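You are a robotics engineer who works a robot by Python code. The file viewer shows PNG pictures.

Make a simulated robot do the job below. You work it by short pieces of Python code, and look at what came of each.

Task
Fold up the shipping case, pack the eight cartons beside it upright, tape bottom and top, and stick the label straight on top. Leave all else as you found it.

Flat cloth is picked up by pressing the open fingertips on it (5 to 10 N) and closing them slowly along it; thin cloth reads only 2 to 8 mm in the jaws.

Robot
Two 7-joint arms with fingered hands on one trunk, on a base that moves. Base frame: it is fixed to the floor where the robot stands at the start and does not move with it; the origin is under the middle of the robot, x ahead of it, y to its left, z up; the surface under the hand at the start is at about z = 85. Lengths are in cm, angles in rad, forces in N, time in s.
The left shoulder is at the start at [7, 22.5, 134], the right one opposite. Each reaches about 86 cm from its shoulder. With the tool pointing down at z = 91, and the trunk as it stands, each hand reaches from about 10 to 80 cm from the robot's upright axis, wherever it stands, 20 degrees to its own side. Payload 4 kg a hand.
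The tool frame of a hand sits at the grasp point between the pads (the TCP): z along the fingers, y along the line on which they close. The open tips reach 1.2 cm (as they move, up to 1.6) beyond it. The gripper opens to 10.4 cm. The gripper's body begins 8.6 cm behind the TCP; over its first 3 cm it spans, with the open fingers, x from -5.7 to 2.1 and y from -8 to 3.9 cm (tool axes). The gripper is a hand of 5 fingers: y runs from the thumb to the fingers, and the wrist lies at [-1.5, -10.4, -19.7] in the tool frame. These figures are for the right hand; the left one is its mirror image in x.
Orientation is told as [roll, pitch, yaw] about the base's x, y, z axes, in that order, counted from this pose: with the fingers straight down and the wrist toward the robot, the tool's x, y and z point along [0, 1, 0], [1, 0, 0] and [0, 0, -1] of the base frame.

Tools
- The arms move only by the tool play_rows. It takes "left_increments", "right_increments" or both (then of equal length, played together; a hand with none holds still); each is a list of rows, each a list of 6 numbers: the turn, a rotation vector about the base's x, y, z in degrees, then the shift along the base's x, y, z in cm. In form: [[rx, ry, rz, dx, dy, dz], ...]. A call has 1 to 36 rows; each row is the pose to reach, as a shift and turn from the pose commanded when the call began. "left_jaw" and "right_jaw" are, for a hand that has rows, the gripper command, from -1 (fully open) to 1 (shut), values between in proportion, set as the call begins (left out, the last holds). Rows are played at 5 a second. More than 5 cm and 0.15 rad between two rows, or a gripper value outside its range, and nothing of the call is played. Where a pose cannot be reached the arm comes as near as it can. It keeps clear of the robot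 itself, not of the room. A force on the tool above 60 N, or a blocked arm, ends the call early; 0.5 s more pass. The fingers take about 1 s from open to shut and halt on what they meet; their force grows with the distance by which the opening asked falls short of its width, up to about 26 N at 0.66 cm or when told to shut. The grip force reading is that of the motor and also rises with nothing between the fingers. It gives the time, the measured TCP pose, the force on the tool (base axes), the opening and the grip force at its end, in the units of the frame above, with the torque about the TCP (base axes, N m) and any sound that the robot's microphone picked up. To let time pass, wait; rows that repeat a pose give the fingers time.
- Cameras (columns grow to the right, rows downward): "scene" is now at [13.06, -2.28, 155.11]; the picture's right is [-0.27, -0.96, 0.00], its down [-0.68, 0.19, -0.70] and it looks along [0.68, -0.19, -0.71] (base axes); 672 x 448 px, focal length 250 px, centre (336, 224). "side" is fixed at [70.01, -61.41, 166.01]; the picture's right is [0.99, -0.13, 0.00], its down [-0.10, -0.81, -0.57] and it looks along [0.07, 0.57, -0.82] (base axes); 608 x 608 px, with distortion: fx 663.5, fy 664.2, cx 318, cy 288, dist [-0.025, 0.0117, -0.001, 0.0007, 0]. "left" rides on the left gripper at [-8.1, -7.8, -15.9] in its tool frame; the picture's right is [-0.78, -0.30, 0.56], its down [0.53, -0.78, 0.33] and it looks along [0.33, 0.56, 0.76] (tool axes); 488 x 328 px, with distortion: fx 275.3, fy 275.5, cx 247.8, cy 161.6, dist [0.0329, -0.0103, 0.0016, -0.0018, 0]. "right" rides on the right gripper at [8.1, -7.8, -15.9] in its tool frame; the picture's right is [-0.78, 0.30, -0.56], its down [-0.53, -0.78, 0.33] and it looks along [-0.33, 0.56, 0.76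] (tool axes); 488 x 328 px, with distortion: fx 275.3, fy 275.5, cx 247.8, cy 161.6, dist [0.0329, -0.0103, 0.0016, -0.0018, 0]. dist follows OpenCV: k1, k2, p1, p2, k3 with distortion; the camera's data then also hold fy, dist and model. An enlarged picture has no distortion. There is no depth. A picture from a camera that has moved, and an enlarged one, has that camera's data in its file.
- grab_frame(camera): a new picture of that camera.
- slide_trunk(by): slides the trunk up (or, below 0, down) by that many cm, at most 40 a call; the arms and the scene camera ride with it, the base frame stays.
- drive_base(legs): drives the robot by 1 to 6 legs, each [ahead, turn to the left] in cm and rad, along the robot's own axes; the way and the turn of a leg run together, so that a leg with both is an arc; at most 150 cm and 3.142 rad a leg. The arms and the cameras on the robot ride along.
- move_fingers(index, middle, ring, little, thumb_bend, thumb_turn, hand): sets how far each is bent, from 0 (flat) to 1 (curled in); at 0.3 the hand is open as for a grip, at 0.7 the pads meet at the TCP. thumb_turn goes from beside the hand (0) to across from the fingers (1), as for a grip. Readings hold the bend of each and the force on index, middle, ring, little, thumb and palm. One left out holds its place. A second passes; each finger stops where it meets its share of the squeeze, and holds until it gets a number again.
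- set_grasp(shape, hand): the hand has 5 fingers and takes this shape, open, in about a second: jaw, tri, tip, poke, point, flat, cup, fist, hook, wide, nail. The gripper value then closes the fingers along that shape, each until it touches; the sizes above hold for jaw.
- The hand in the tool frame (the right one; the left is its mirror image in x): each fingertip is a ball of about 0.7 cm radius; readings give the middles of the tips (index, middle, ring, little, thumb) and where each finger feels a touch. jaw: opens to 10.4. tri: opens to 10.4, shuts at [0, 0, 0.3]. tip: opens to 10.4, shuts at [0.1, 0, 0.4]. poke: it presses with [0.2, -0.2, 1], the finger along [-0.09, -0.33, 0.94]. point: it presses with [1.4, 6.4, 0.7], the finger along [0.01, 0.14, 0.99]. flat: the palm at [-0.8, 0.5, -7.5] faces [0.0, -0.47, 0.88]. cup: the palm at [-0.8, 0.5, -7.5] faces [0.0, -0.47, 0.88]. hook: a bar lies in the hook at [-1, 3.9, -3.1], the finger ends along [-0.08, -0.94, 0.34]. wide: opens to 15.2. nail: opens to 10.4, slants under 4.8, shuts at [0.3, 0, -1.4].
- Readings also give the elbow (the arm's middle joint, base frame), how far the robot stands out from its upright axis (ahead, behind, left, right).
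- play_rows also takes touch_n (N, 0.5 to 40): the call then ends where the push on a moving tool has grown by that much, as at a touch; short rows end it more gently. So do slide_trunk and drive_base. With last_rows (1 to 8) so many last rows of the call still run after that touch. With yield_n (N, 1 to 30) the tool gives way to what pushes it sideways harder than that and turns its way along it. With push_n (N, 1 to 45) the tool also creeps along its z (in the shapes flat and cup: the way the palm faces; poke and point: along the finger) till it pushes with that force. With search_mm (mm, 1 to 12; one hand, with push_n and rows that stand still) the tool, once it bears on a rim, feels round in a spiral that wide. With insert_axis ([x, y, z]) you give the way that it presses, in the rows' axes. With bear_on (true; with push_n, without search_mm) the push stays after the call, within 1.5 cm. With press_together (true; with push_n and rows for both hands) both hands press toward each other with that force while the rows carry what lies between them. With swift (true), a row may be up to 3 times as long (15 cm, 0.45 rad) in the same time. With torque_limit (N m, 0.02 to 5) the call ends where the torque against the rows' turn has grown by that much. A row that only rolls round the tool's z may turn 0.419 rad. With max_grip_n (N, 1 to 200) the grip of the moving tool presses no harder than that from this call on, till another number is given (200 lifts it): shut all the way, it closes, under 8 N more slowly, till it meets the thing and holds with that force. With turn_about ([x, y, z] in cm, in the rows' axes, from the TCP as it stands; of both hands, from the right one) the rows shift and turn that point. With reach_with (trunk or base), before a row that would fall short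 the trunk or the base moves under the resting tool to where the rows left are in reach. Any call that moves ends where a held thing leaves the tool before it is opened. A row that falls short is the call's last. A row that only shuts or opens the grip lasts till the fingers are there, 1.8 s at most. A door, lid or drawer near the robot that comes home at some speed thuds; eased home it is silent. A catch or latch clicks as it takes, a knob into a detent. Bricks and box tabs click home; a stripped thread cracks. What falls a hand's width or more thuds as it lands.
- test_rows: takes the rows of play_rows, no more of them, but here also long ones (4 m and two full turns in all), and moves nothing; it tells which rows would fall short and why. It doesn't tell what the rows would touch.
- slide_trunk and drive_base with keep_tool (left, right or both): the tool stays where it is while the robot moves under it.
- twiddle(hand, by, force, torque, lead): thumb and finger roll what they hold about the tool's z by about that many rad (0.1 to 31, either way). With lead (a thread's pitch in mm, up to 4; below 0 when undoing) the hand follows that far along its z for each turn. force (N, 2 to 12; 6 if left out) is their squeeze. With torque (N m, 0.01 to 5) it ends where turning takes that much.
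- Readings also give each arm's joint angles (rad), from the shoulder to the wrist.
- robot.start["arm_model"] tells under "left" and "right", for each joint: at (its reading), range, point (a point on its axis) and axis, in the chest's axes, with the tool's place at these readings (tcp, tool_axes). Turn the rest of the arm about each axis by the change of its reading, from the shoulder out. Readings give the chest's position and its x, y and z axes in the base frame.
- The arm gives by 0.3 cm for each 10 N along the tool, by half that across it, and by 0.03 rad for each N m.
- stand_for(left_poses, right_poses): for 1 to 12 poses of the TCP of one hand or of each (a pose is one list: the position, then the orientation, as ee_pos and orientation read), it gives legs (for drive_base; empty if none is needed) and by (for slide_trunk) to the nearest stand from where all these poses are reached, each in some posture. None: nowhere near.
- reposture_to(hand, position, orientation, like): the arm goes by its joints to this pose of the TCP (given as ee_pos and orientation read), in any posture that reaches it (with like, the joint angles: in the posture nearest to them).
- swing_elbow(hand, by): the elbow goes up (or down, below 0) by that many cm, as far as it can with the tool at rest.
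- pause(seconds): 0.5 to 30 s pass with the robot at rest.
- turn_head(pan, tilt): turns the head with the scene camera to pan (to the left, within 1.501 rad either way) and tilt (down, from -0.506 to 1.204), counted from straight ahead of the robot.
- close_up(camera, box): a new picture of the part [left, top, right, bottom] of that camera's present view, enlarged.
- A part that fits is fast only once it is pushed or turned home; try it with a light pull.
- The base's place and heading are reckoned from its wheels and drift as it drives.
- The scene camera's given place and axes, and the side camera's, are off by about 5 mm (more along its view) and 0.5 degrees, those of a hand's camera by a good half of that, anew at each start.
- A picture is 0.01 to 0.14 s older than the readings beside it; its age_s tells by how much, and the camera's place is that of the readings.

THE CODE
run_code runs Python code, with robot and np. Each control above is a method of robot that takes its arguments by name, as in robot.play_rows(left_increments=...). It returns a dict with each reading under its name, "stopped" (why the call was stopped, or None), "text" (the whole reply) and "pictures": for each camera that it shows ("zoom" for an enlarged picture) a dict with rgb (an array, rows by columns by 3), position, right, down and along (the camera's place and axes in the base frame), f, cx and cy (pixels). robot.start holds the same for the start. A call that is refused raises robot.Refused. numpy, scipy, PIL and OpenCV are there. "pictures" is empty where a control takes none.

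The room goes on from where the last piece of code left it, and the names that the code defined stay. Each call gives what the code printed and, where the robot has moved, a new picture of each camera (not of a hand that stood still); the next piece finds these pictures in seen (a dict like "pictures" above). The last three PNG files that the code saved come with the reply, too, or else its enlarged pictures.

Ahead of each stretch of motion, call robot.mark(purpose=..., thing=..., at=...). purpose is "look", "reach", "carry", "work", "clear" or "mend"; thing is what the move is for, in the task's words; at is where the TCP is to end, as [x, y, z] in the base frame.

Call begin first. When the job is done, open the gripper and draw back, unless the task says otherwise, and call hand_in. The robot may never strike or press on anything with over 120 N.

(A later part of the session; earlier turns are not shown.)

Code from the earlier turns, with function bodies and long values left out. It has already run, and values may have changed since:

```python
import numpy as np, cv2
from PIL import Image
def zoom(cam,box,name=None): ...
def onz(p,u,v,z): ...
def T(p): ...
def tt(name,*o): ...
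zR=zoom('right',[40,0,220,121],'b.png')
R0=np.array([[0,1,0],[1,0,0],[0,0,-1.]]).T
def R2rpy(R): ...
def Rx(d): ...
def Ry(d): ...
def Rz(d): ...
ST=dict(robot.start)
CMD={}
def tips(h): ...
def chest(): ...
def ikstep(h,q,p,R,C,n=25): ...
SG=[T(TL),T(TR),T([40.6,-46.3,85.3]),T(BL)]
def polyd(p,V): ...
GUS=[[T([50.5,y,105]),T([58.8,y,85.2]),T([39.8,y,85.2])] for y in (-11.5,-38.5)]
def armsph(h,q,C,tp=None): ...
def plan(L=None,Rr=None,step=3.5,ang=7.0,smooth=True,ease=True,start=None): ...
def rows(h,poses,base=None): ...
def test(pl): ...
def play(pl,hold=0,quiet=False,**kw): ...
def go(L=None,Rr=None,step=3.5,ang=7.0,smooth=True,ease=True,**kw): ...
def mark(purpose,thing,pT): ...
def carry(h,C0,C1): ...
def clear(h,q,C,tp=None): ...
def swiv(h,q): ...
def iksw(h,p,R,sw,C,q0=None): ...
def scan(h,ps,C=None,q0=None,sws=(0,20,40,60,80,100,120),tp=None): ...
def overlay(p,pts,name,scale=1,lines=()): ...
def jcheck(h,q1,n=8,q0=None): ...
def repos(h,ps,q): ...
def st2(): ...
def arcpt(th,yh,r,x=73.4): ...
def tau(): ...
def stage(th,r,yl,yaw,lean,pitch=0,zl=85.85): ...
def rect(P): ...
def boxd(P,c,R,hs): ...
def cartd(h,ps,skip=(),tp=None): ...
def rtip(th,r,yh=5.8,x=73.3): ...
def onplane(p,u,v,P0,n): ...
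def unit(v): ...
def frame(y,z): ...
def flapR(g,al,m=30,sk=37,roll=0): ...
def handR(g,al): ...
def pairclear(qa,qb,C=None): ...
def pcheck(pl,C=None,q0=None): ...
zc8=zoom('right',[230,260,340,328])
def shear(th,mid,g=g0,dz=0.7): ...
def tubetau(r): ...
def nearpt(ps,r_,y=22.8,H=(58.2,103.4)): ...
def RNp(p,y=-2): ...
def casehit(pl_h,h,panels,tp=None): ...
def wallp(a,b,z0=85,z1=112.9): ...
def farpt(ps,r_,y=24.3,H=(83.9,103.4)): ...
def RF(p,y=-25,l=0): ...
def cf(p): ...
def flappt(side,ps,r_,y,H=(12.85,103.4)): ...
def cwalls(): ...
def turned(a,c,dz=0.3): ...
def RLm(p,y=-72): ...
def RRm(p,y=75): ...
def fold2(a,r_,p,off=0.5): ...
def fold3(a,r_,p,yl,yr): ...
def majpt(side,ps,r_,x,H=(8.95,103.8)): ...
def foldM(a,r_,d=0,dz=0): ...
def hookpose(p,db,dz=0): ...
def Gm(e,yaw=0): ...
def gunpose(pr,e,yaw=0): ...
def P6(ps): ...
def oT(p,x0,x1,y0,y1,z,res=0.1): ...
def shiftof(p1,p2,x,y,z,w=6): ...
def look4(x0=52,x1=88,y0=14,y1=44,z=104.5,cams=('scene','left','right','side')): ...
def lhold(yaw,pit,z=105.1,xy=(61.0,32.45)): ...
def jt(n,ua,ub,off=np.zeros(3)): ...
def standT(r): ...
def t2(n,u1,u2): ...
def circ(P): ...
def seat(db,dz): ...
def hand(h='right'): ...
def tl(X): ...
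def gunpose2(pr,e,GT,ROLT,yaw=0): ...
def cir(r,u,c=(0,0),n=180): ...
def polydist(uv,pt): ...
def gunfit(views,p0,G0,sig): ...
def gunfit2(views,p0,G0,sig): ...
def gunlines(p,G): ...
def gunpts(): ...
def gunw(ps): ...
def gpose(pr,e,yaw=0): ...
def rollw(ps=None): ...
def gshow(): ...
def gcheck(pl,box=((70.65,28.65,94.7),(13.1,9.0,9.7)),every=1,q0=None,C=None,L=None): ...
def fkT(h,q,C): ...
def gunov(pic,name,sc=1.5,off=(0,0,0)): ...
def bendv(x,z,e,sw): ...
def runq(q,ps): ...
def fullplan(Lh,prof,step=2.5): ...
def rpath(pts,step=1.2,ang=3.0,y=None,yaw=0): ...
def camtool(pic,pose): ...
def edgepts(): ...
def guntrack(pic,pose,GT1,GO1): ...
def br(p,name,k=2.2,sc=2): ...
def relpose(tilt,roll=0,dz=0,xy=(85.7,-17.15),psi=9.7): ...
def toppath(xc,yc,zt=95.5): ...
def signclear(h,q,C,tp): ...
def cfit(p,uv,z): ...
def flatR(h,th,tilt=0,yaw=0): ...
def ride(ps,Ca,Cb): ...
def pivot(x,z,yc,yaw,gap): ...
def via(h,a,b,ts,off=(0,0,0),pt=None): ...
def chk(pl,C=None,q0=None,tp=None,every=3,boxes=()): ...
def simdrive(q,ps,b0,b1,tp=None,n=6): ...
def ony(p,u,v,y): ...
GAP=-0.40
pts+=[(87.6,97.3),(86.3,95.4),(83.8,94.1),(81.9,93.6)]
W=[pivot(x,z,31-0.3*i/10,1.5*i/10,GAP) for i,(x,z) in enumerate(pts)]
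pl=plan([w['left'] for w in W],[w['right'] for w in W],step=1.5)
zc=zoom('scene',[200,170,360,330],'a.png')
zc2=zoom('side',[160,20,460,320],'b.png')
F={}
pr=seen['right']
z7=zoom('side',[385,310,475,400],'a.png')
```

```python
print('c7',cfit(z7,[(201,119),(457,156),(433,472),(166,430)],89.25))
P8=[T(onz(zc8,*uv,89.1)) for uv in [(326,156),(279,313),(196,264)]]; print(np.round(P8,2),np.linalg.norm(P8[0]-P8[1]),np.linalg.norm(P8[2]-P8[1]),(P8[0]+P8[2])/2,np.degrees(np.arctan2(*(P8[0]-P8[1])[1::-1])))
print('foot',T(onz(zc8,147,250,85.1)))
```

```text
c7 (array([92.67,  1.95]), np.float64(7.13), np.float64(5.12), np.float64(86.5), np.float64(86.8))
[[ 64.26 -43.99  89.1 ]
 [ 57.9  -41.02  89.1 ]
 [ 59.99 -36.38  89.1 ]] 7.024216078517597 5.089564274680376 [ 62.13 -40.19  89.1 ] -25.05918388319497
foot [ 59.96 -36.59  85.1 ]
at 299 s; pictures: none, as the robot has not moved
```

```python
def handsph(h,tp=None):
    m=np.array([1 if h=='right' else -1,1,1.])
    tp=np.array(ST[h+'_fingertips'] if tp is None else tp)*m
    S=[((8.56,-8.6,-17.0),2.2),((3.5,-8.5,-17),1.0),((-1.5,-7.1,-15.3),3.3),((-1.5,-4.5,-12),3.2),((0,-1.5,-10),2.1),((-3.6,-1.5,-10),2.1),((0.3,1.8,-8.3),1.9),((-3.8,1.8,-8.5),1.9),((0.3,-4.6,-7.3),1.9)]
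    S+=[(t,0.72) for t in tp]
    for i,(xm,L_,M) in enumerate([(1.4,9.8,(1.8,-7.3)),(-0.8,10,(2,-7.3)),(-2.9,9.7,(1.9,-7.4)),(-4.9,8.2,(1.4,-7.9))]):
        M=np.array(M); d=tp[i,1:]-M; D=np.linalg.norm(d); n=np.array([d[1],-d[0]])/D; b_=0.42*np.sqrt(max(L_**2-D**2,0))
        S+=[((xm+(tp[i,0]-xm)*.35,*(M+.43*d+b_*n)),0.9),((xm+(tp[i,0]-xm)*.75,*(M+.8*d+.62*b_*n)),0.8)]
    S+=[((np.array([0.3,-4.6,-7.3])*.42+tp[4]*.58+[0,-0.7,0]),1.05)]
    return np.array([np.array(s[0])*m for s in S]),np.array([s[1] for s in S])
def jawtips(h,w):
    y=w/2+0.7; t=np.array([[0.6,y,.35],[-1.1,y,.4],[-2.75,y+.1,0],[-4.25,y+.1,-1.5],[0,-y-.1,.25]]); return t*([1,1,1] if h=='right' else [-1,1,1])
KC=np.array([74.0,30.6]); KY=0.0
def kw(x,y,z): return np.r_[KC,0]+Rz(KY)@np.array([x,y,z])
def kwalls(zt=104.8):
    hz=(zt-85)/2; zc_=85+hz
    return [(kw(-12.95,0,zc_),(0.15,9.15,hz),KY),(kw(12.95,0,zc_),(0.15,9.15,hz),KY),(kw(0,9,zc_),(13.1,0.15,hz),KY),(kw(0,-9,zc_),(13.1,0.15,hz),KY)]
SGN={'left':1,'right':-1}
def hR(h,yaw,p,rho): return Rz(yaw)@Rx(SGN[h]*rho)@Ry(p)@R0
def pick(h,c,yaw,p,rho=3,off=1.4,zt=2.65,dz=0): 
    return np.array([c[0],c[1],85+zt+dz])-Rz(yaw)@np.array([-0.3*np.sin(np.radians(p)),SGN[h]*off,0]),hR(h,yaw,p,rho)
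def slot(h,x,zb,p,rho=3,off=1.4,zt=2.65,y=4.15): 
    return kw(x+0.3*np.sin(np.radians(p)),SGN[h]*(y-off),zb+zt),hR(h,KY,p,rho)
def best(h,ps,C,sws,tp,boxes=(),q0=None):
    q=q0
    for sw in sws:
        q,e=iksw(h,*ps,sw,C,q); P,r=armsph(h,q,C,tp)
        bd=[(boxd(P,np.array(b[0]),Rz(b[2]),np.array(b[1]))-r) for b in boxes]
        print('   sw',sw,'e%.2f'%e,clear(h,q,C,tp),' '.join('%.1f(%d)'%(d.min(),d.argmin()) for d in bd),q.round(1))
C1=chest()
CP={'c1':((40.45,47.6),65),'c2':((52.4,47.7),89),'c3':((59.85,50.5),-18),'c4':((43.7,41.0),-49.7),'c5':((41.4,31.4),39.3),'c6':((47.75,21.55),18),'c7':((92.8,2.0),-3.4),'c8':((62.3,-40.1),65)}
for h,k,p,rho in [('left','c4',12,3),('left','c5',12,3),('left','c3',12,10),('left','c1',-8,3),('right','c7',12,3),('right','c8',12,3),('right','c6',6,3),('right','c2',-5,3)]:
    print(h,k); best(h,pick(h,*CP[k],p,rho),C1,(0,20,40) if h=='left' else (60,90,120),jawtips(h,7),kwalls())
for h in('left','right'):
    for nm,x,zb,p in [('A',-4.6,85.7,12),('Bpush',-5,87.7,12),('B',-3.3,85.6,12),('C',1.9,85.6,6),('Cpush',0.2,87.6,6),('Dpush',5.4,87.5,-5),('D',7.1,85.7,-5)]:
        print(h,nm); best(h,slot(h,x,zb,p),C1,(15,40) if h=='left' else (90,120),jawtips(h,5.9),kwalls())
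```

```text
left c4
   sw 0 e0.00 sign 27.3(32) wall 5.2(17) elb [ 14.  27. 111.] 10.5(38) 36.4(38) 10.5(38) 18.7(34) [-0.3 -0.   0.1  1.8  0.4 -1.5 -1.5]
   sw 20 e0.00 sign 27.3(32) wall 5.2(17) elb [ 10.  34. 112.] 10.5(38) 36.4(38) 10.5(38) 18.7(34) [-0.3  0.2 -0.1  1.8  0.6 -1.3 -1.3]
   sw 40 e0.00 sign 27.3(32) wall 5.2(17) elb [  9.  42. 115.] 10.5(38) 36.4(38) 10.5(38) 18.7(34) [-0.2  0.5 -0.3  1.8  0.7 -1.2 -1.1]
left c5
   sw 0 e0.00 sign 10.7(18) wall 14.9(7) elb [  7.  34. 113.] 12.2(32) 38.1(32) 13.7(32) 14.2(18) [-0.4  0.3 -0.7  2.  -0.4 -1.3  1. ]
   sw 20 e0.00 sign 10.7(18) wall 6.7(7) elb [ 11.  42. 114.] 12.2(32) 38.1(32) 13.7(32) 14.2(18) [-0.1  0.5 -0.9  2.  -0.3 -1.4  1.3]
   sw 40 e0.00 sign 10.7(18) wall 0.1(7) elb [ 16.  48. 116.] 12.2(32) 38.1(32) 13.7(32) 14.2(18) [ 0.2  0.6 -1.3  2.  -0.1 -1.4  1.6]
left c3
   sw 0 e0.00 sign 29.0(18) wall 1.2(23) elb [ 26.  34. 111.] 5.0(24) 21.8(34) 4.9(24) 18.1(18) [ 0.1  0.   0.   1.4  0.2 -1.1 -0.9]
   sw 20 e0.00 sign 29.0(18) wall 1.2(23) elb [ 23.  40. 112.] 5.0(24) 21.8(34) 4.9(24) 18.1(18) [ 0.2  0.2 -0.3  1.4  0.4 -1.1 -0.7]
   sw 40 e0.00 sign 29.0(18) wall 1.2(23) elb [ 23.  46. 115.] 5.0(24) 21.8(34) 4.9(24) 18.1(18) [ 0.3  0.4 -0.6  1.4  0.5 -1.  -0.4]
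left c1
   sw 0 e0.00 sign 23.2(18) wall 0.6(39) elb [  7.  27. 114.] 13.1(18) 39.0(18) 14.4(18) 16.9(18) [-0.5  0.1 -0.2  1.9 -0.7 -1.   1.1]
   sw 20 e0.00 sign 23.2(18) wall 0.6(39) elb [  6.  35. 114.] 13.1(18) 39.0(18) 14.4(18) 16.9(18) [-0.4  0.4 -0.4  1.9 -0.7 -1.2  1.4]
   sw 40 e0.00 sign 23.2(18) wall 0.6(39) elb [  7.  44. 116.] 13.1(18) 39.0(18) 14.4(18) 16.9(18) [-0.2  0.6 -0.7  1.9 -0.5 -1.3  1.6]
right c7
   sw 60 e0.00 sign 4.2(7) wall 38.6(18) elb [ 64. -14. 121.] 26.5(18) 6.2(18) 24.1(18) 6.2(18) [ 0.6  0.5 -0.8  0.9  0.4 -1.   0.9]
   sw 90 e0.00 sign 10.4(7) wall 38.6(18) elb [ 68. -15. 126.] 26.5(18) 6.2(18) 24.1(18) 6.2(18) [ 0.9  0.6 -1.4  0.9  0.7 -0.8  1.2]
   sw 120 e0.00 sign 16.3(9) wall 38.6(18) elb [ 71. -12. 131.] 26.5(18) 6.2(18) 24.1(18) 6.2(18) [ 1.1  0.6 -2.   0.9  1.  -0.7  1.4]
right c8
   sw 60 e0.00 sign 3.9(24) wall 57.5(0) elb [ 34. -30. 119.] 47.5(1) 59.0(34) 59.8(0) 47.5(1) [-0.6  0.4  0.9  1.3  1.2 -1.3 -1.8]
   sw 90 e0.00 sign 3.9(24) wall 57.5(0) elb [ 34. -36. 126.] 47.9(0) 59.0(34) 59.8(0) 47.9(0) [-0.9  0.6  0.6  1.3  1.6 -1.  -1.7]
   sw 120 e0.00 sign 3.9(24) wall 57.5(0) elb [ 39. -40. 132.] 47.9(0) 59.0(34) 59.8(0) 47.9(0) [-1.1  0.9  0.3  1.3  2.1 -0.7 -1.8]
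right c6
   sw 60 e0.00 sign -1.4(11) wall 22.0(18) elb [ 60.  -1. 118.] 6.4(36) 32.1(7) 15.2(32) 6.4(36) [ 0.7  0.1 -2.   1.7  0.2 -1.6  2.1]
   sw 90 e0.00 sign 2.6(12) wall 22.0(18) elb [ 63.   7. 125.] 6.4(36) 29.0(7) 15.2(32) 6.4(36) [ 1.  -0.1 -2.3  1.7  0.5 -1.5  2.5]
   sw 120 e0.02 sign 6.5(12) wall 21.7(18) elb [ 61.  13. 130.] 6.2(36) 31.3(7) 15.0(32) 6.2(36) [ 1.2 -0.3 -2.5  1.7  0.7 -1.3  2.7]
right c2
   sw 60 e0.00 sign 1.9(8) wall 0.4(35) elb [ 56.   8. 120.] 5.6(15) 29.6(11) 6.0(20) 6.4(13) [ 0.7 -0.2 -1.7  0.9  0.4 -0.5  0.5]
   sw 90 e0.00 sign 7.0(9) wall 0.4(35) elb [ 58.  11. 124.] 5.6(16) 29.0(11) 6.0(20) 7.5(13) [ 0.9 -0.2 -2.1  0.9  0.4 -0.4  1. ]
   sw 120 e0.01 sign 11.5(10) wall 0.5(35) elb [ 58.  15. 129.] 5.7(16) 30.2(13) 5.9(20) 9.5(14) [ 1.1 -0.4 -2.5  0.9  0.3 -0.3  1.6]
left A
   sw 15 e0.00 sign 17.0(18) wall 12.7(7) elb [ 33.  36. 114.] 1.2(20) 10.4(34) 0.8(38) 0.4(18) [ 0.4 -0.  -0.6  1.2  0.1 -1.1  0.1]
   sw 40 e0.00 sign 17.0(18) wall 6.3(7) elb [ 34.  42. 116.] 1.2(20) 10.4(34) 0.8(38) 0.4(18) [ 0.5  0.2 -1.   1.2  0.3 -1.   0.4]
left Bpush
   sw 15 e0.00 sign 16.3(18) wall 12.4(7) elb [ 32.  36. 114.] 1.3(20) 10.8(34) 0.8(38) 1.9(18) [ 0.4  0.  -0.6  1.3  0.1 -1.2  0.1]
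   sw 40 e0.00 sign 16.3(18) wall 5.5(7) elb [ 34.  43. 116.] 1.3(20) 10.8(34) 0.8(38) 1.9(18) [ 0.5  0.2 -1.   1.3  0.3 -1.1  0.4]
left B
   sw 15 e0.00 sign 17.8(18) wall 12.8(7) elb [ 34.  36. 114.] 1.5(16) 9.1(34) 0.8(38) 0.3(18) [ 0.4 -0.  -0.6  1.1  0.1 -1.1  0.1]
   sw 40 e0.00 sign 17.8(18) wall 6.9(7) elb [ 35.  42. 117.] 1.8(16) 9.1(34) 0.8(38) 0.3(18) [ 0.6  0.1 -1.   1.1  0.3 -1.   0.4]
left C
   sw 15 e0.00 sign 20.1(18) wall 13.4(7) elb [ 37.  35. 116.] 1.6(15) 4.3(34) 0.8(38) 0.1(18) [ 0.5 -0.1 -0.6  0.9  0.1 -0.9  0.1]
   sw 40 e0.00 sign 20.1(18) wall 8.6(7) elb [ 39.  40. 118.] 2.0(15) 4.3(34) 0.8(38) 0.1(18) [ 0.6  0.  -1.   0.9  0.3 -0.8  0.3]
left Cpush
   sw 15 e0.00 sign 18.5(18) wall 12.8(7) elb [ 35.  36. 115.] 2.9(16) 6.0(34) 0.8(38) 1.3(18) [ 0.5 -0.1 -0.6  1.1  0.1 -1.   0.1]
   sw 40 e0.00 sign 18.5(18) wall 7.0(7) elb [ 37.  42. 117.] 3.1(16) 6.0(34) 0.8(38) 1.3(18) [ 0.6  0.1 -1.   1.1  0.3 -0.9  0.4]
left Dpush
   sw 15 e0.00 sign 20.2(18) wall 13.3(7) elb [ 37.  35. 116.] 1.5(15) 1.7(34) 0.9(38) 0.2(18) [ 0.5 -0.1 -0.6  0.9  0.1 -0.7  0.1]
   sw 40 e0.00 sign 20.2(18) wall 8.4(7) elb [ 38.  40. 118.] 1.9(15) 1.7(34) 0.9(38) 0.2(18) [ 0.6  0.  -1.   0.9  0.2 -0.6  0.4]
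left D
   sw 15 e0.00 sign 20.5(12) wall 14.1(7) elb [ 40.  34. 118.] 0.8(15) -0.0(34) 0.9(38) 0.0(18) [ 0.6 -0.2 -0.6  0.7  0.1 -0.6  0.1]
   sw 40 e0.00 sign 22.0(18) wall 10.4(7) elb [ 41.  38. 119.] 1.1(15) -0.0(34) 0.9(38) 0.0(18) [ 0.7 -0.  -1.   0.7  0.3 -0.5  0.4]
right A
   sw 90 e0.00 sign 9.6(12) wall 14.4(18) elb [ 67.   1. 126.] 1.2(20) 10.4(34) 0.4(18) 0.8(38) [ 1.   0.2 -1.9  1.2  0.7 -1.2  2. ]
   sw 120 e0.00 sign 12.5(13) wall 14.4(18) elb [ 68.   7. 133.] 1.2(20) 10.4(34) 0.4(18) 0.8(38) [ 1.3 -0.  -2.4  1.2  1.  -1.   2.2]
right Bpush
   sw 90 e0.00 sign 10.4(12) wall 14.4(18) elb [ 68.   1. 127.] 1.3(20) 10.8(34) 1.9(18) 0.8(38) [ 1.1  0.2 -1.9  1.3  0.7 -1.3  2. ]
   sw 120 e0.00 sign 13.4(13) wall 14.4(18) elb [ 68.   7. 134.] 1.3(20) 10.8(34) 1.9(18) 0.8(38) [ 1.3  0.  -2.3  1.3  1.  -1.   2.2]
right B
   sw 90 e0.00 sign 10.1(12) wall 14.4(18) elb [ 67.   1. 126.] 2.3(17) 9.1(34) 0.3(18) 0.8(38) [ 1.   0.2 -1.9  1.2  0.7 -1.2  1.9]
   sw 120 e0.00 sign 13.0(13) wall 14.4(18) elb [ 68.   6. 132.] 2.3(17) 9.1(34) 0.3(18) 0.8(38) [ 1.3  0.  -2.3  1.2  1.  -1.   2.1]
right C
   sw 90 e0.00 sign 10.8(11) wall 14.5(18) elb [ 67.   1. 126.] 3.9(17) 4.3(34) 0.1(18) 0.8(38) [ 1.   0.1 -1.8  1.1  0.6 -1.2  1.9]
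   sw 120 e0.00 sign 13.6(12) wall 14.5(18) elb [ 68.   6. 132.] 3.9(17) 4.3(34) 0.1(18) 0.8(38) [ 1.2  0.  -2.3  1.1  0.9 -1.   2.1]
right Cpush
   sw 90 e0.00 sign 11.2(12) wall 14.5(18) elb [ 67.   1. 127.] 4.0(17) 6.0(34) 1.3(18) 0.8(38) [ 1.   0.2 -1.9  1.2  0.6 -1.2  1.9]
   sw 120 e0.00 sign 14.0(13) wall 14.5(18) elb [ 68.   6. 133.] 4.0(17) 6.0(34) 1.3(18) 0.8(38) [ 1.3  0.  -2.3  1.2  0.9 -1.   2.2]
right Dpush
   sw 90 e0.00 sign 10.6(11) wall 14.6(18) elb [ 67.   1. 126.] 3.5(17) 1.7(34) 0.2(18) 0.9(38) [ 1.   0.2 -1.8  1.1  0.4 -1.2  1.9]
   sw 120 e0.00 sign 13.4(12) wall 14.6(18) elb [ 68.   6. 132.] 3.5(17) 1.7(34) 0.2(18) 0.9(38) [ 1.2  0.  -2.3  1.1  0.7 -1.1  2.2]
right D
   sw 90 e0.00 sign 10.1(10) wall 14.6(18) elb [ 66.   2. 125.] 4.3(17) -0.0(34) 0.0(18) 0.9(38) [ 1.   0.1 -1.8  1.   0.4 -1.2  1.9]
   sw 120 e0.00 sign 12.9(11) wall 14.6(18) elb [ 67.   6. 130.] 4.3(17) -0.0(34) 0.0(18) 0.9(38) [ 1.2  0.  -2.3  1.   0.7 -1.   2.1]
at 299 s; pictures: none, as the robot has not moved
```

```python
def pad(pl):
    n=max(len(v) for v in pl.values()); return {h:list(v)+[v[-1]]*(n-len(v)) for h,v in pl.items()}
def one(h,wps,start=None,step=3.5,ang=7.0,**k):
    s=dict(CMD); 
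    if start is not None: s[h]=start
    return plan(wps if h=='left' else None,wps if h=='right' else None,step=step,ang=ang,start=s,**k)[h]
def sh(ps,d): return ps[0]+np.array(d,float),ps[1]
def chk(pl,C=None,q0=None,tp=None,every=3,boxes=()):
    C=C or chest(); q={h:np.array((q0 or {}).get(h,ST[h+'_joint angles'])) for h in('left','right')}
    n=len(next(iter(pl.values()))); M={}
    def mn(k,v,i,j=0):
        if k not in M or v<M[k][0]: M[k]=(round(float(v),1),i,int(j))
    for i in range(n):
        o=[]; S={}
        for h in ('left','right'):
            if h in pl: q[h],e1,e2=ikstep(h,q[h],*pl[h][i],C)
            P,r=armsph(h,q[h],C,(tp or {}).get(h)); S[h]=(P,r)
            if h not in pl: continue
            ds=np.min([polyd(P,SG)]+[polyd(P,g) for g in GUS],0)-r; dw=54-P[:,1]-r
            mn(h[0]+' sign',ds.min(),i,ds.argmin()); mn(h[0]+' err',-max(e1,e2*20),i)
            if h=='left' or dw.min()<8: mn(h[0]+' wall',dw.min(),i,dw.argmin())
            if boxes:
                d=np.min([(boxd(P,np.array(b[0]),Rz(b[2]),np.array(b[1]))-r) for b in boxes],0); mn(h[0]+' box',d.min(),i,d.argmin())
            o.append('%s %s elb %s %s'%(h[0],pl[h][i][0].round(0),P[7].round(0),q[h].round(1)))
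        D=np.linalg.norm(S['left'][0][:,None]-S['right'][0][None],axis=2)-S['left'][1][:,None]-S['right'][1][None]; mn('arms',D.min(),i)
        if every and(i%every==0 or i==n-1): print(i,' || '.join(o))
    print('n',n,M); return q
cl,cr=CMD['left'],CMD['right']
l0=[sh(cl,(0.45,0,0)),sh(cl,(0.45,0.35,0)),sh(cl,(0.45,0.9,0.2))]; r0=[sh(cr,(-0.45,0,-0.4)),sh(cr,(-0.45,-0.35,-0.5)),sh(cr,(-0.45,-1.2,-0.3))]
hv7=pick('right',*CP['c7'],12,2,dz=9); hv4=pick('left',*CP['c4'],12,2,dz=9)
l1=one('left',[sh(cl,(-3,1.0,7)),sh(cl,(-12,0.5,14)),sh(cl,(-20,-0.5,16))],l0[-1],step=3)
a=sh(cr,(0.5,-4,2)); r1=one('right',[a]+via('right',a,hv7,(.33,.66,1),off=(0,-2,2)),r0[-1],ang=8)
plA=pad({'left':l0+l1,'right':r0+r1}); q=chk(plA,boxes=kwalls(),every=4)
l2=one('left',via('left',l1[-1],hv4,(.25,.5,.75,1),off=(-2,-1.5,5)),l1[-1],ang=8)
q=chk({'left':l2},q0=q,tp={'left':jawtips('left',7.3)},boxes=kwalls(),every=3)
```

```text
0 l [ 78.  35. 100.] elb [ 34.  43. 116.] [ 0.5  0.2 -0.5  1.1  1.  -0.9  1. ] || r [81. 12. 95.] elb [ 68. -15. 126.] [ 0.8  0.6 -1.2  1.1  1.5 -1.1 -0.7]
4 l [ 76.  36. 104.] elb [ 32.  45. 116.] [ 0.5  0.2 -0.5  1.3  1.  -1.   1.2] || r [82.  8. 97.] elb [ 68. -19. 127.] [ 0.8  0.8 -1.1  1.2  1.6 -1.1 -0.7]
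8 l [ 69.  36. 112.] elb [ 25.  48. 116.] [ 0.4  0.4 -0.4  1.8  1.  -1.2  1.4] || r [86.  7. 98.] elb [ 68. -21. 129.] [ 0.8  0.8 -1.2  1.3  1.3 -1.  -0.1]
12 l [ 59.  35. 116.] elb [ 16.  50. 117.] [ 0.1  0.6 -0.3  2.2  1.1 -1.3  1.5] || r [91.  5. 98.] elb [ 68. -21. 129.] [ 0.8  0.8 -1.2  1.3  1.  -1.   0.6]
16 l [ 57.  35. 116.] elb [ 15.  50. 117.] [ 0.1  0.6 -0.3  2.2  1.1 -1.2  1.6] || r [93.  3. 97.] elb [ 68. -20. 128.] [ 0.8  0.8 -1.2  1.3  0.7 -1.1  1.1]
n 17 {'l sign': (29.4, 13, 26), 'l err': (-0.0, 16, 0), 'l wall': (-1.1, 16, 7), 'l box': (-1.2, 0, 26), 'r sign': (10.3, 1, 7), 'r err': (-0.0, 16, 0), 'r box': (-0.2, 0, 28), 'arms': (18.0, 0, 0)}
0 l [ 56.  34. 116.] elb [ 14.  50. 117.] [ 0.1  0.6 -0.3  2.2  1.1 -1.2  1.5]
3 l [ 52.  32. 115.] elb [ 13.  52. 119.] [ 0.1  0.8 -0.3  2.3  1.1 -1.2  1.2]
6 l [ 47.  32. 113.] elb [ 11.  54. 122.] [ 0.1  0.9 -0.4  2.3  1.2 -1.2  0.8]
9 l [ 44.  32. 110.] elb [ 10.  55. 123.] [ 0.1  0.9 -0.5  2.3  1.1 -1.2  0.5]
12 l [ 42.  35. 105.] elb [ 10.  55. 124.] [ 0.1  1.  -0.6  2.3  1.1 -1.1  0. ]
15 l [ 43.  38. 100.] elb [ 10.  56. 124.] [ 0.1  1.  -0.7  2.2  1.  -1.1 -0.4]
17 l [43. 40. 97.] elb [ 11.  56. 124.] [ 0.1  1.  -0.8  2.1  0.9 -1.  -0.6]
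n 18 {'l sign': (21.5, 8, 27), 'l err': (-0.0, 17, 0), 'l wall': (-7.0, 17, 7), 'l box': (6.6, 0, 29), 'arms': (34.0, 0, 0)}
at 299 s; pictures: none, as the robot has not moved
```

```python
print('swivel now',swiv('left',ST['left_joint angles']))
l1=one('left',[sh(cl,(-2,1.0,7)),sh(cl,(-8,0.5,14)),sh(cl,(-13,-1,16))],l0[-1],step=3)
plA=pad({'left':l0+l1,'right':r0+r1})
q=chk(plA,every=0)
print('after rise',swiv('left',q['left']))
for sw in (20,5,-10):
    qq,e=iksw('left',*l1[-1],sw,C1,q['left']); print('sw',sw,e,armsph('left',qq,C1)[0][7].round(1),qq.round(2))
    l2=one('left',via('left',l1[-1],hv4,(.25,.5,.75,1),off=(-2,-1.5,4)),l1[-1],ang=8)
    l2+=one('left',[pick('left',*CP['c4'],12,2)],l2[-1])
    q2=chk({'left':l2},q0={'left':qq,'right':q['right']},tp={'left':jawtips('left',7.3)},boxes=kwalls(),every=4)
    up=pick('left',*CP['c4'],12,2,dz=12); ab=slot('left',-2,106.5,12,2)
    l3=one('left',[up]+via('left',up,ab,(.33,.66,1),off=(-3,-2,7))+[slot('left',-4.6,85.7,12,2)],l2[-1])
    q3=chk({'left':l3},q0=q2,tp={'left':jawtips('left',5.2)},boxes=kwalls(),every=4)
```

```text
swivel now 26.96465159869673
n 17 {'l sign': (29.4, 11, 26), 'l err': (-0.0, 16, 0), 'l wall': (-0.3, 11, 7), 'r sign': (10.3, 1, 7), 'r err': (-0.0, 16, 0), 'arms': (18.0, 0, 0)}
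after rise 35.32074254093149
sw 20 3.5973202501946706e-12 [ 23.9  42.8 113.2] [ 0.23  0.28 -0.22  2.    0.89 -1.47  1.42]
0 l [ 63.  34. 116.] elb [ 23.  43. 113.] [ 0.2  0.3 -0.2  2.   0.9 -1.5  1.4]
4 l [ 55.  31. 114.] elb [ 19.  46. 115.] [ 0.1  0.5 -0.3  2.2  1.  -1.5  0.9]
8 l [ 49.  32. 110.] elb [ 14.  49. 117.] [ 0.1  0.6 -0.4  2.2  1.1 -1.4  0.5]
12 l [ 44.  35. 104.] elb [ 11.  52. 120.] [-0.   0.8 -0.5  2.2  1.  -1.3 -0. ]
16 l [43. 39. 98.] elb [ 10.  53. 122.] [-0.   0.9 -0.6  2.1  0.9 -1.1 -0.6]
20 l [43. 40. 89.] elb [ 10.  51. 119.] [-0.   0.8 -0.7  1.9  0.8 -1.  -0.8]
21 l [43. 40. 88.] elb [ 10.  50. 119.] [-0.   0.8 -0.7  1.8  0.8 -1.  -0.8]
n 22 {'l sign': (20.3, 3, 31), 'l err': (-0.0, 21, 0), 'l wall': (-4.6, 17, 7), 'l box': (4.9, 1, 30), 'arms': (28.7, 0, 0)}
0 l [43. 40. 90.] elb [ 10.  51. 120.] [-0.   0.8 -0.7  1.9  0.9 -1.  -0.8]
4 l [ 44.  39. 103.] elb [ 10.  54. 122.] [ 0.   0.9 -0.6  2.3  0.9 -1.3 -0.5]
8 l [ 54.  35. 111.] elb [ 24.  50. 117.] [ 0.4  0.5 -0.7  2.2  0.7 -1.7  0. ]
12 l [ 69.  33. 111.] elb [ 37.  44. 119.] [ 0.7  0.2 -0.7  1.7  0.5 -1.7  0.2]
16 l [ 72.  33. 103.] elb [ 37.  42. 118.] [ 0.6  0.1 -0.8  1.5  0.4 -1.4  0.3]
20 l [69. 33. 88.] elb [ 33.  40. 115.] [ 0.5  0.1 -0.8  1.2  0.3 -1.   0.3]
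n 21 {'l sign': (17.0, 19, 18), 'l err': (-0.0, 20, 0), 'l wall': (-5.5, 4, 7), 'l box': (0.7, 20, 25), 'arms': (19.1, 13, 0)}
sw 5 6.805674525315724e-10 [ 26.3  36.6 111.9] [ 0.2   0.07 -0.06  2.    0.77 -1.64  1.26]
0 l [ 63.  34. 116.] elb [ 26.  37. 112.] [ 0.2  0.1 -0.1  2.   0.8 -1.6  1.2]
4 l [ 55.  31. 114.] elb [ 20.  40. 112.] [ 0.1  0.3 -0.1  2.2  0.9 -1.7  0.8]
8 l [ 49.  32. 110.] elb [ 15.  43. 114.] [-0.   0.4 -0.2  2.2  1.  -1.6  0.4]
12 l [ 44.  35. 104.] elb [ 11.  47. 116.] [-0.1  0.6 -0.3  2.2  1.  -1.5 -0.2]
16 l [43. 39. 98.] elb [  9.  49. 119.] [-0.1  0.7 -0.4  2.1  0.9 -1.3 -0.7]
20 l [43. 40. 89.] elb [  9.  47. 117.] [-0.1  0.7 -0.5  1.9  0.8 -1.1 -0.9]
21 l [43. 40. 88.] elb [  9.  47. 117.] [-0.1  0.6 -0.5  1.8  0.8 -1.1 -0.9]
n 22 {'l sign': (20.3, 3, 31), 'l err': (-0.0, 21, 0), 'l wall': (-0.8, 17, 7), 'l box': (4.9, 1, 30), 'arms': (28.7, 0, 0)}
0 l [43. 40. 90.] elb [  9.  47. 117.] [-0.1  0.7 -0.5  1.9  0.8 -1.1 -0.9]
4 l [ 44.  39. 103.] elb [ 10.  50. 119.] [-0.1  0.7 -0.4  2.3  0.9 -1.4 -0.6]
8 l [ 54.  35. 111.] elb [ 24.  46. 115.] [ 0.3  0.4 -0.5  2.2  0.6 -1.8 -0.1]
12 l [ 69.  33. 111.] elb [ 37.  42. 118.] [ 0.6  0.1 -0.6  1.7  0.4 -1.7  0.1]
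16 l [ 72.  33. 103.] elb [ 36.  40. 117.] [ 0.6  0.  -0.7  1.5  0.3 -1.5  0.2]
20 l [69. 33. 88.] elb [ 33.  38. 114.] [ 0.4  0.  -0.7  1.2  0.2 -1.1  0.2]
n 21 {'l sign': (17.0, 19, 18), 'l err': (-0.0, 20, 0), 'l wall': (-1.6, 3, 7), 'l box': (0.7, 20, 25), 'arms': (19.1, 13, 0)}
sw -10 4.829055701895596e-14 [ 29.5  30.7 112.2] [ 0.2  -0.14  0.09  2.    0.61 -1.78  1.09]
0 l [ 63.  34. 116.] elb [ 29.  31. 112.] [ 0.2 -0.1  0.1  2.   0.6 -1.8  1. ]
4 l [ 55.  31. 114.] elb [ 23.  34. 111.] [ 0.1  0.  -0.   2.2  0.8 -1.8  0.7]
8 l [ 49.  32. 110.] elb [ 17.  37. 112.] [-0.   0.2 -0.1  2.2  0.9 -1.8  0.2]
12 l [ 44.  35. 104.] elb [ 12.  41. 113.] [-0.1  0.4 -0.2  2.2  0.9 -1.6 -0.3]
16 l [43. 39. 98.] elb [  9.  44. 116.] [-0.2  0.6 -0.3  2.1  0.8 -1.4 -0.8]
20 l [43. 40. 89.] elb [  9.  43. 115.] [-0.2  0.5 -0.3  1.9  0.8 -1.2 -1. ]
21 l [43. 40. 88.] elb [  9.  43. 115.] [-0.2  0.5 -0.3  1.8  0.8 -1.2 -1. ]
n 22 {'l sign': (20.3, 3, 31), 'l err': (-0.0, 21, 0), 'l wall': (3.7, 17, 7), 'l box': (4.9, 1, 30), 'arms': (28.7, 0, 0)}
0 l [43. 40. 90.] elb [  9.  43. 115.] [-0.2  0.5 -0.3  1.9  0.8 -1.2 -1. ]
4 l [ 44.  39. 103.] elb [ 10.  45. 116.] [-0.1  0.6 -0.2  2.3  0.8 -1.5 -0.7]
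8 l [ 54.  35. 111.] elb [ 25.  42. 113.] [ 0.3  0.3 -0.4  2.2  0.5 -1.9 -0.2]
12 l [ 69.  33. 111.] elb [ 37.  39. 116.] [ 0.5 -0.  -0.5  1.7  0.3 -1.7  0. ]
16 l [ 72.  33. 103.] elb [ 36.  37. 116.] [ 0.5 -0.  -0.6  1.5  0.2 -1.5  0.1]
20 l [69. 33. 88.] elb [ 33.  36. 114.] [ 0.4 -0.  -0.6  1.2  0.1 -1.1  0.1]
n 21 {'l sign': (17.0, 19, 18), 'l err': (-0.0, 20, 0), 'l wall': (2.9, 3, 7), 'l box': (0.7, 20, 25), 'arms': (19.1, 13, 0)}
at 299 s; pictures: none, as the robot has not moved
```

```python
def jpath(h,q0,q1,C,tp,boxes=(),n=10):
    for t in np.linspace(0,1,n+1):
        q=np.array(q0)+(np.array(q1)-np.array(q0))*t; P,r=armsph(h,q,C,tp)
        d=np.min([(boxd(P,np.array(b[0]),Rz(b[2]),np.array(b[1]))-r) for b in boxes],0) if boxes else np.array([99])
        print('  %.1f'%t,fkT(h,q,C)[0].round(0),clear(h,q,C,tp),'box %.1f(%d)'%(d.min(),d.argmin()))
l1=one('left',[sh(cl,(0.3,0.9,7)),sh(cl,(0,0,15)),sh(cl,(-0.5,-2.5,17.5))],l0[-1],step=3)
plA=pad({'left':l0+l1,'right':r0+r1}); q=chk(plA,every=4,boxes=kwalls())
hv4=pick('left',*CP['c4'],12,2,dz=17)
q4,e=iksw('left',*hv4,8,C1,q['left']); print(e,q4.round(2))
jpath('left',q['left'],q4,C1,jawtips('left',10.4),kwalls())
l2=one('left',[pick('left',*CP['c4'],12,2)],hv4)
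q2=chk({'left':l2},q0={'left':q4,'right':q['right']},tp={'left':jawtips('left',7.3)},boxes=kwalls(),every=4)
l3=one('left',[up]+via('left',up,ab,(.33,.66,1),off=(-3,-2,7))+[slot('left',-4.6,85.7,12,2)],l2[-1])
q3=chk({'left':l3},q0=q2,tp={'left':jawtips('left',5.2)},boxes=kwalls(),every=2)
```

```text
0 l [ 78.  35. 100.] elb [ 34.  43. 116.] [ 0.5  0.2 -0.5  1.1  1.  -0.9  1. ] || r [81. 12. 95.] elb [ 68. -15. 126.] [ 0.8  0.6 -1.2  1.1  1.5 -1.1 -0.7]
4 l [ 78.  36. 104.] elb [ 33.  45. 117.] [ 0.5  0.2 -0.5  1.2  1.  -1.   1.1] || r [82.  8. 97.] elb [ 68. -19. 127.] [ 0.8  0.8 -1.1  1.2  1.6 -1.1 -0.7]
8 l [ 77.  35. 114.] elb [ 34.  47. 118.] [ 0.6  0.3 -0.5  1.5  1.  -1.2  1.4] || r [86.  7. 98.] elb [ 68. -21. 129.] [ 0.8  0.8 -1.2  1.3  1.3 -1.  -0.1]
12 l [ 77.  33. 117.] elb [ 34.  46. 118.] [ 0.6  0.2 -0.5  1.6  0.9 -1.3  1.5] || r [91.  5. 98.] elb [ 68. -21. 129.] [ 0.8  0.8 -1.2  1.3  1.  -1.   0.6]
16 l [ 77.  33. 117.] elb [ 34.  46. 118.] [ 0.6  0.2 -0.5  1.6  0.9 -1.3  1.5] || r [93.  3. 97.] elb [ 68. -20. 128.] [ 0.8  0.8 -1.2  1.3  0.7 -1.1  1.1]
n 17 {'l sign': (32.1, 0, 11), 'l err': (-0.0, 16, 0), 'l wall': (1.7, 5, 17), 'l box': (-1.2, 0, 26), 'r sign': (10.3, 1, 7), 'r err': (-0.0, 16, 0), 'r box': (-0.2, 0, 28), 'arms': (18.0, 0, 0)}
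1.1684434799433616e-12 [-0.16  0.1   0.09  2.3   0.59 -1.97 -1.14]
  0.0 [ 77.  33. 117.] sign 29.1(31) wall 2.1(7) elb [ 34.  46. 118.] box 6.0(30)
  0.1 [ 74.  32. 116.] sign 25.7(31) wall 3.3(7) elb [ 33.  45. 117.] box 5.2(30)
  0.2 [ 70.  32. 114.] sign 23.2(31) wall 4.6(7) elb [ 31.  44. 116.] box 4.4(30)
  0.3 [ 67.  32. 113.] sign 22.1(31) wall 5.3(17) elb [ 29.  43. 114.] box 3.8(30)
  0.4 [ 64.  33. 111.] sign 22.4(31) wall 5.2(17) elb [ 28.  41. 113.] box 3.1(30)
  0.5 [ 60.  34. 109.] sign 24.0(31) wall 5.1(17) elb [ 26.  40. 113.] box 2.5(30)
  0.6 [ 57.  35. 108.] sign 25.5(27) wall 5.0(17) elb [ 24.  38. 112.] box 1.8(28)
  0.7 [ 54.  36. 107.] sign 24.9(33) wall 4.9(17) elb [ 22.  37. 111.] box 0.5(29)
  0.8 [ 50.  38. 106.] sign 24.5(32) wall 4.8(17) elb [ 20.  35. 111.] box 3.0(30)
  0.9 [ 46.  39. 105.] sign 24.7(32) wall 4.9(17) elb [ 17.  34. 111.] box 6.4(30)
  1.0 [ 43.  40. 105.] sign 25.7(32) wall 5.0(17) elb [ 15.  32. 111.] box 10.3(30)
0 l [ 43.  40. 103.] elb [ 15.  32. 111.] [-0.2  0.1  0.1  2.3  0.6 -1.9 -1.2]
4 l [43. 40. 89.] elb [ 12.  30. 112.] [-0.3  0.1  0.   1.9  0.5 -1.5 -1.4]
5 l [43. 40. 88.] elb [ 12.  30. 112.] [-0.3  0.1  0.   1.8  0.5 -1.4 -1.4]
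n 6 {'l sign': (25.9, 0, 32), 'l err': (-0.0, 5, 0), 'l wall': (5.0, 0, 17), 'l box': (10.4, 5, 38), 'arms': (34.0, 0, 0)}
0 l [43. 40. 90.] elb [ 12.  30. 112.] [-0.3  0.1  0.   1.9  0.5 -1.5 -1.4]
2 l [43. 40. 97.] elb [ 13.  31. 112.] [-0.3  0.1  0.1  2.1  0.5 -1.7 -1.3]
4 l [ 44.  39. 103.] elb [ 15.  31. 111.] [-0.2  0.1  0.1  2.3  0.5 -1.9 -1.1]
6 l [ 48.  37. 108.] elb [ 21.  30. 111.] [-0.  -0.  -0.1  2.3  0.4 -2.  -0.9]
8 l [ 54.  35. 111.] elb [ 27.  31. 111.] [ 0.1 -0.1 -0.2  2.2  0.2 -2.  -0.6]
10 l [ 61.  34. 112.] elb [ 32.  30. 113.] [ 0.3 -0.2 -0.3  2.   0.1 -1.9 -0.4]
12 l [ 69.  33. 111.] elb [ 37.  30. 116.] [ 0.4 -0.3 -0.3  1.7 -0.  -1.8 -0.3]
14 l [ 72.  33. 108.] elb [ 38.  29. 116.] [ 0.5 -0.3 -0.3  1.6 -0.1 -1.6 -0.2]
16 l [ 72.  33. 103.] elb [ 37.  29. 115.] [ 0.4 -0.3 -0.3  1.5 -0.1 -1.5 -0.2]
18 l [71. 33. 95.] elb [ 34.  29. 114.] [ 0.3 -0.2 -0.3  1.3 -0.1 -1.3 -0.2]
20 l [69. 33. 88.] elb [ 33.  29. 113.] [ 0.3 -0.2 -0.3  1.2 -0.1 -1.1 -0.2]
n 21 {'l sign': (17.0, 19, 18), 'l err': (-0.3, 8, 0), 'l wall': (5.0, 0, 17), 'l box': (0.7, 20, 25), 'arms': (19.1, 13, 0)}
at 299 s; pictures: none, as the robot has not moved
```

```python
qr=q['right']; top=l1[-1]
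q0,e=iksw('left',*top,4,C1,q['left']); print(q0.round(2),armsph('left',q0,C1)[0][7].round(1))
cross=(np.array([54.,33,109]),hR('left',-10,8,2))
hv4=pick('left',*CP['c4'],12,2,dz=7)
l2=one('left',via('left',top,cross,(.33,.66,1),off=(0,-2,0))+[(np.array([47.,37,101]),hR('left',-35,10,2)),hv4,pick('left',*CP['c4'],12,2)],top,ang=8)
q2=chk({'left':l2},q0={'left':q0,'right':qr},tp={'left':jawtips('left',7.3)},boxes=kwalls(),every=2)
def carry(h,pk,sl,p):
    s=SGN[h]; yaw0=np.degrees(R2rpy(pk[1]))[2]
    return [sh(pk,(0,0,5)),(np.array([50.5,(pk[0][1]+sl[0][1])/2,101]),hR(h,yaw0*.5,p*.7,2)),(np.array([55.5,sl[0][1],108.3]),hR(h,yaw0*.15,p*.5,2)),(np.array([63,sl[0][1],109.5]),hR(h,0,p*.8,2)),sl]
l3=one('left',carry('left',l2[-1],slot('left',-2,104.5,12,2),12)+[slot('left',-4.6,85.7,12,2)],l2[-1])
q3=chk({'left':l3},q0=q2,tp={'left':jawtips('left',5.2)},boxes=kwalls(),every=2)
for k,p,rho in [('c5',12,2),('c6',12,2),('c3',12,10),('c1',-8,2)]:
    pk=pick('left',*CP[k],p,rho); w=carry('left',pk,slot('left',-2,104.5,12,2),12)[::-1]+[pk]
    l4=one('left',w,l3[-1]); print(k); q4=chk({'left':l4},q0=q3,tp={'left':jawtips('left',7)},boxes=kwalls(),every=4)
```

```text
[ 0.51 -0.03 -0.2   1.59  0.68 -1.5   1.29] [ 36.4  37.8 116. ]
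0 l [ 75.  32. 117.] elb [ 36.  38. 116.] [ 0.5 -0.  -0.2  1.6  0.7 -1.5  1.3]
2 l [ 71.  30. 115.] elb [ 33.  39. 115.] [ 0.4  0.1 -0.3  1.8  0.7 -1.6  1.1]
4 l [ 67.  29. 113.] elb [ 30.  41. 114.] [ 0.4  0.1 -0.4  1.9  0.7 -1.6  1. ]
6 l [ 63.  29. 111.] elb [ 28.  43. 114.] [ 0.4  0.2 -0.5  2.   0.6 -1.6  0.8]
8 l [ 59.  29. 110.] elb [ 26.  45. 115.] [ 0.4  0.3 -0.6  2.1  0.6 -1.6  0.7]
10 l [ 57.  31. 110.] elb [ 25.  48. 116.] [ 0.4  0.4 -0.7  2.2  0.5 -1.6  0.5]
12 l [ 54.  33. 109.] elb [ 22.  50. 117.] [ 0.4  0.6 -0.8  2.3  0.5 -1.6  0.4]
14 l [ 49.  36. 104.] elb [ 16.  53. 120.] [ 0.2  0.8 -0.8  2.3  0.7 -1.3  0.1]
16 l [45. 38. 99.] elb [ 12.  56. 123.] [ 0.2  0.9 -0.8  2.2  0.8 -1.1 -0.3]
18 l [43. 40. 93.] elb [ 11.  56. 124.] [ 0.1  0.9 -0.9  2.   0.9 -0.9 -0.6]
20 l [43. 40. 88.] elb [ 12.  54. 121.] [ 0.1  0.9 -0.9  1.8  0.9 -0.8 -0.7]
n 21 {'l sign': (18.4, 6, 31), 'l err': (-0.0, 20, 0), 'l wall': (-7.6, 17, 7), 'l box': (2.9, 10, 28), 'arms': (19.9, 1, 0)}
0 l [43. 40. 89.] elb [ 12.  54. 122.] [ 0.1  0.9 -0.9  1.9  0.9 -0.9 -0.6]
2 l [44. 40. 95.] elb [ 11.  55. 124.] [ 0.1  0.9 -0.8  2.1  0.8 -1.  -0.4]
4 l [49. 38. 99.] elb [ 14.  54. 121.] [ 0.2  0.8 -0.8  2.1  0.7 -1.1 -0.1]
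6 l [ 52.  35. 104.] elb [ 18.  51. 118.] [ 0.3  0.7 -0.8  2.2  0.6 -1.4  0.2]
8 l [ 56.  33. 109.] elb [ 24.  49. 116.] [ 0.4  0.5 -0.8  2.2  0.4 -1.6  0.4]
10 l [ 63.  33. 109.] elb [ 31.  46. 117.] [ 0.5  0.3 -0.8  2.   0.4 -1.7  0.4]
12 l [ 71.  33. 108.] elb [ 37.  44. 119.] [ 0.7  0.2 -0.8  1.6  0.4 -1.6  0.3]
14 l [ 72.  33. 105.] elb [ 37.  43. 119.] [ 0.7  0.1 -0.8  1.5  0.4 -1.5  0.3]
16 l [72. 33. 99.] elb [ 36.  43. 117.] [ 0.6  0.1 -0.8  1.4  0.4 -1.3  0.3]
18 l [70. 33. 91.] elb [ 34.  41. 116.] [ 0.5  0.1 -0.9  1.2  0.3 -1.1  0.3]
19 l [69. 33. 88.] elb [ 34.  41. 115.] [ 0.5  0.1 -0.9  1.2  0.3 -1.   0.3]
n 20 {'l sign': (17.0, 18, 18), 'l err': (-0.0, 19, 0), 'l wall': (-7.0, 2, 7), 'l box': (0.7, 19, 25), 'arms': (19.5, 13, 0)}
c5
0 l [70. 33. 91.] elb [ 34.  41. 116.] [ 0.5  0.1 -0.9  1.2  0.3 -1.1  0.3]
4 l [ 72.  33. 105.] elb [ 37.  43. 119.] [ 0.7  0.1 -0.8  1.5  0.4 -1.5  0.3]
8 l [ 62.  33. 109.] elb [ 30.  47. 117.] [ 0.5  0.3 -0.8  2.   0.4 -1.7  0.4]
12 l [ 52.  32. 103.] elb [ 18.  45. 114.] [ 0.1  0.5 -0.8  2.2  0.1 -1.6  0.7]
16 l [42. 30. 93.] elb [  9.  41. 114.] [-0.2  0.5 -0.9  2.1 -0.3 -1.5  1.1]
18 l [42. 30. 88.] elb [  9.  40. 114.] [-0.2  0.5 -0.9  2.  -0.3 -1.3  1.2]
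n 19 {'l sign': (11.0, 18, 18), 'l err': (-0.0, 18, 0), 'l wall': (1.1, 10, 7), 'l box': (0.7, 2, 38), 'arms': (19.3, 5, 0)}
c6
0 l [70. 33. 91.] elb [ 34.  41. 116.] [ 0.5  0.1 -0.9  1.2  0.3 -1.1  0.3]
4 l [ 72.  33. 106.] elb [ 37.  43. 119.] [ 0.7  0.1 -0.8  1.5  0.4 -1.5  0.3]
8 l [ 62.  33. 109.] elb [ 30.  47. 117.] [ 0.5  0.3 -0.8  2.   0.4 -1.7  0.4]
12 l [ 52.  29. 104.] elb [ 19.  45. 114.] [ 0.2  0.4 -0.9  2.3  0.1 -1.6  0.6]
16 l [48. 20. 93.] elb [ 17.  37. 111.] [-0.   0.3 -1.1  2.  -0.3 -1.5  0.9]
18 l [48. 20. 88.] elb [ 17.  37. 111.] [-0.   0.3 -1.1  1.8 -0.3 -1.3  1. ]
n 19 {'l sign': (1.7, 18, 18), 'l err': (-0.0, 18, 0), 'l wall': (0.7, 10, 7), 'l box': (0.7, 2, 38), 'arms': (19.2, 5, 0)}
c3
0 l [70. 33. 91.] elb [ 34.  41. 116.] [ 0.5  0.1 -0.9  1.2  0.3 -1.1  0.3]
4 l [ 72.  33. 105.] elb [ 37.  43. 119.] [ 0.7  0.1 -0.8  1.5  0.4 -1.5  0.3]
8 l [ 63.  33. 109.] elb [ 31.  47. 117.] [ 0.5  0.3 -0.8  2.   0.4 -1.7  0.4]
12 l [ 52.  37. 105.] elb [ 17.  51. 118.] [ 0.2  0.7 -0.7  2.3  0.4 -1.4  0.4]
16 l [55. 47. 97.] elb [ 18.  53. 119.] [ 0.3  0.7 -0.7  1.8  0.6 -1.1 -0. ]
20 l [59. 49. 88.] elb [ 23.  50. 117.] [ 0.4  0.5 -0.8  1.4  0.6 -0.9 -0.2]
n 21 {'l sign': (17.0, 0, 18), 'l err': (-0.0, 20, 0), 'l wall': (-4.7, 15, 7), 'l box': (0.7, 2, 38), 'arms': (19.3, 5, 0)}
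c1
0 l [70. 33. 91.] elb [ 34.  41. 116.] [ 0.5  0.1 -0.9  1.2  0.3 -1.1  0.3]
4 l [ 72.  33. 105.] elb [ 37.  43. 119.] [ 0.7  0.1 -0.8  1.5  0.4 -1.5  0.3]
8 l [ 63.  33. 109.] elb [ 31.  46. 117.] [ 0.5  0.3 -0.8  2.   0.4 -1.7  0.4]
12 l [ 53.  36. 105.] elb [ 19.  47. 115.] [ 0.2  0.5 -0.7  2.3  0.1 -1.6  0.8]
16 l [46. 44. 98.] elb [  9.  46. 117.] [-0.2  0.6 -0.6  2.2 -0.2 -1.4  1.1]
20 l [42. 47. 90.] elb [  6.  41. 116.] [-0.3  0.5 -0.6  1.9 -0.6 -1.3  1.5]
21 l [42. 47. 88.] elb [  6.  41. 115.] [-0.3  0.5 -0.6  1.9 -0.6 -1.2  1.6]
n 22 {'l sign': (17.0, 0, 18), 'l err': (-0.0, 21, 0), 'l wall': (0.6, 21, 39), 'l box': (0.7, 2, 38), 'arms': (19.3, 5, 0)}
at 299 s; pictures: none, as the robot has not moved
```

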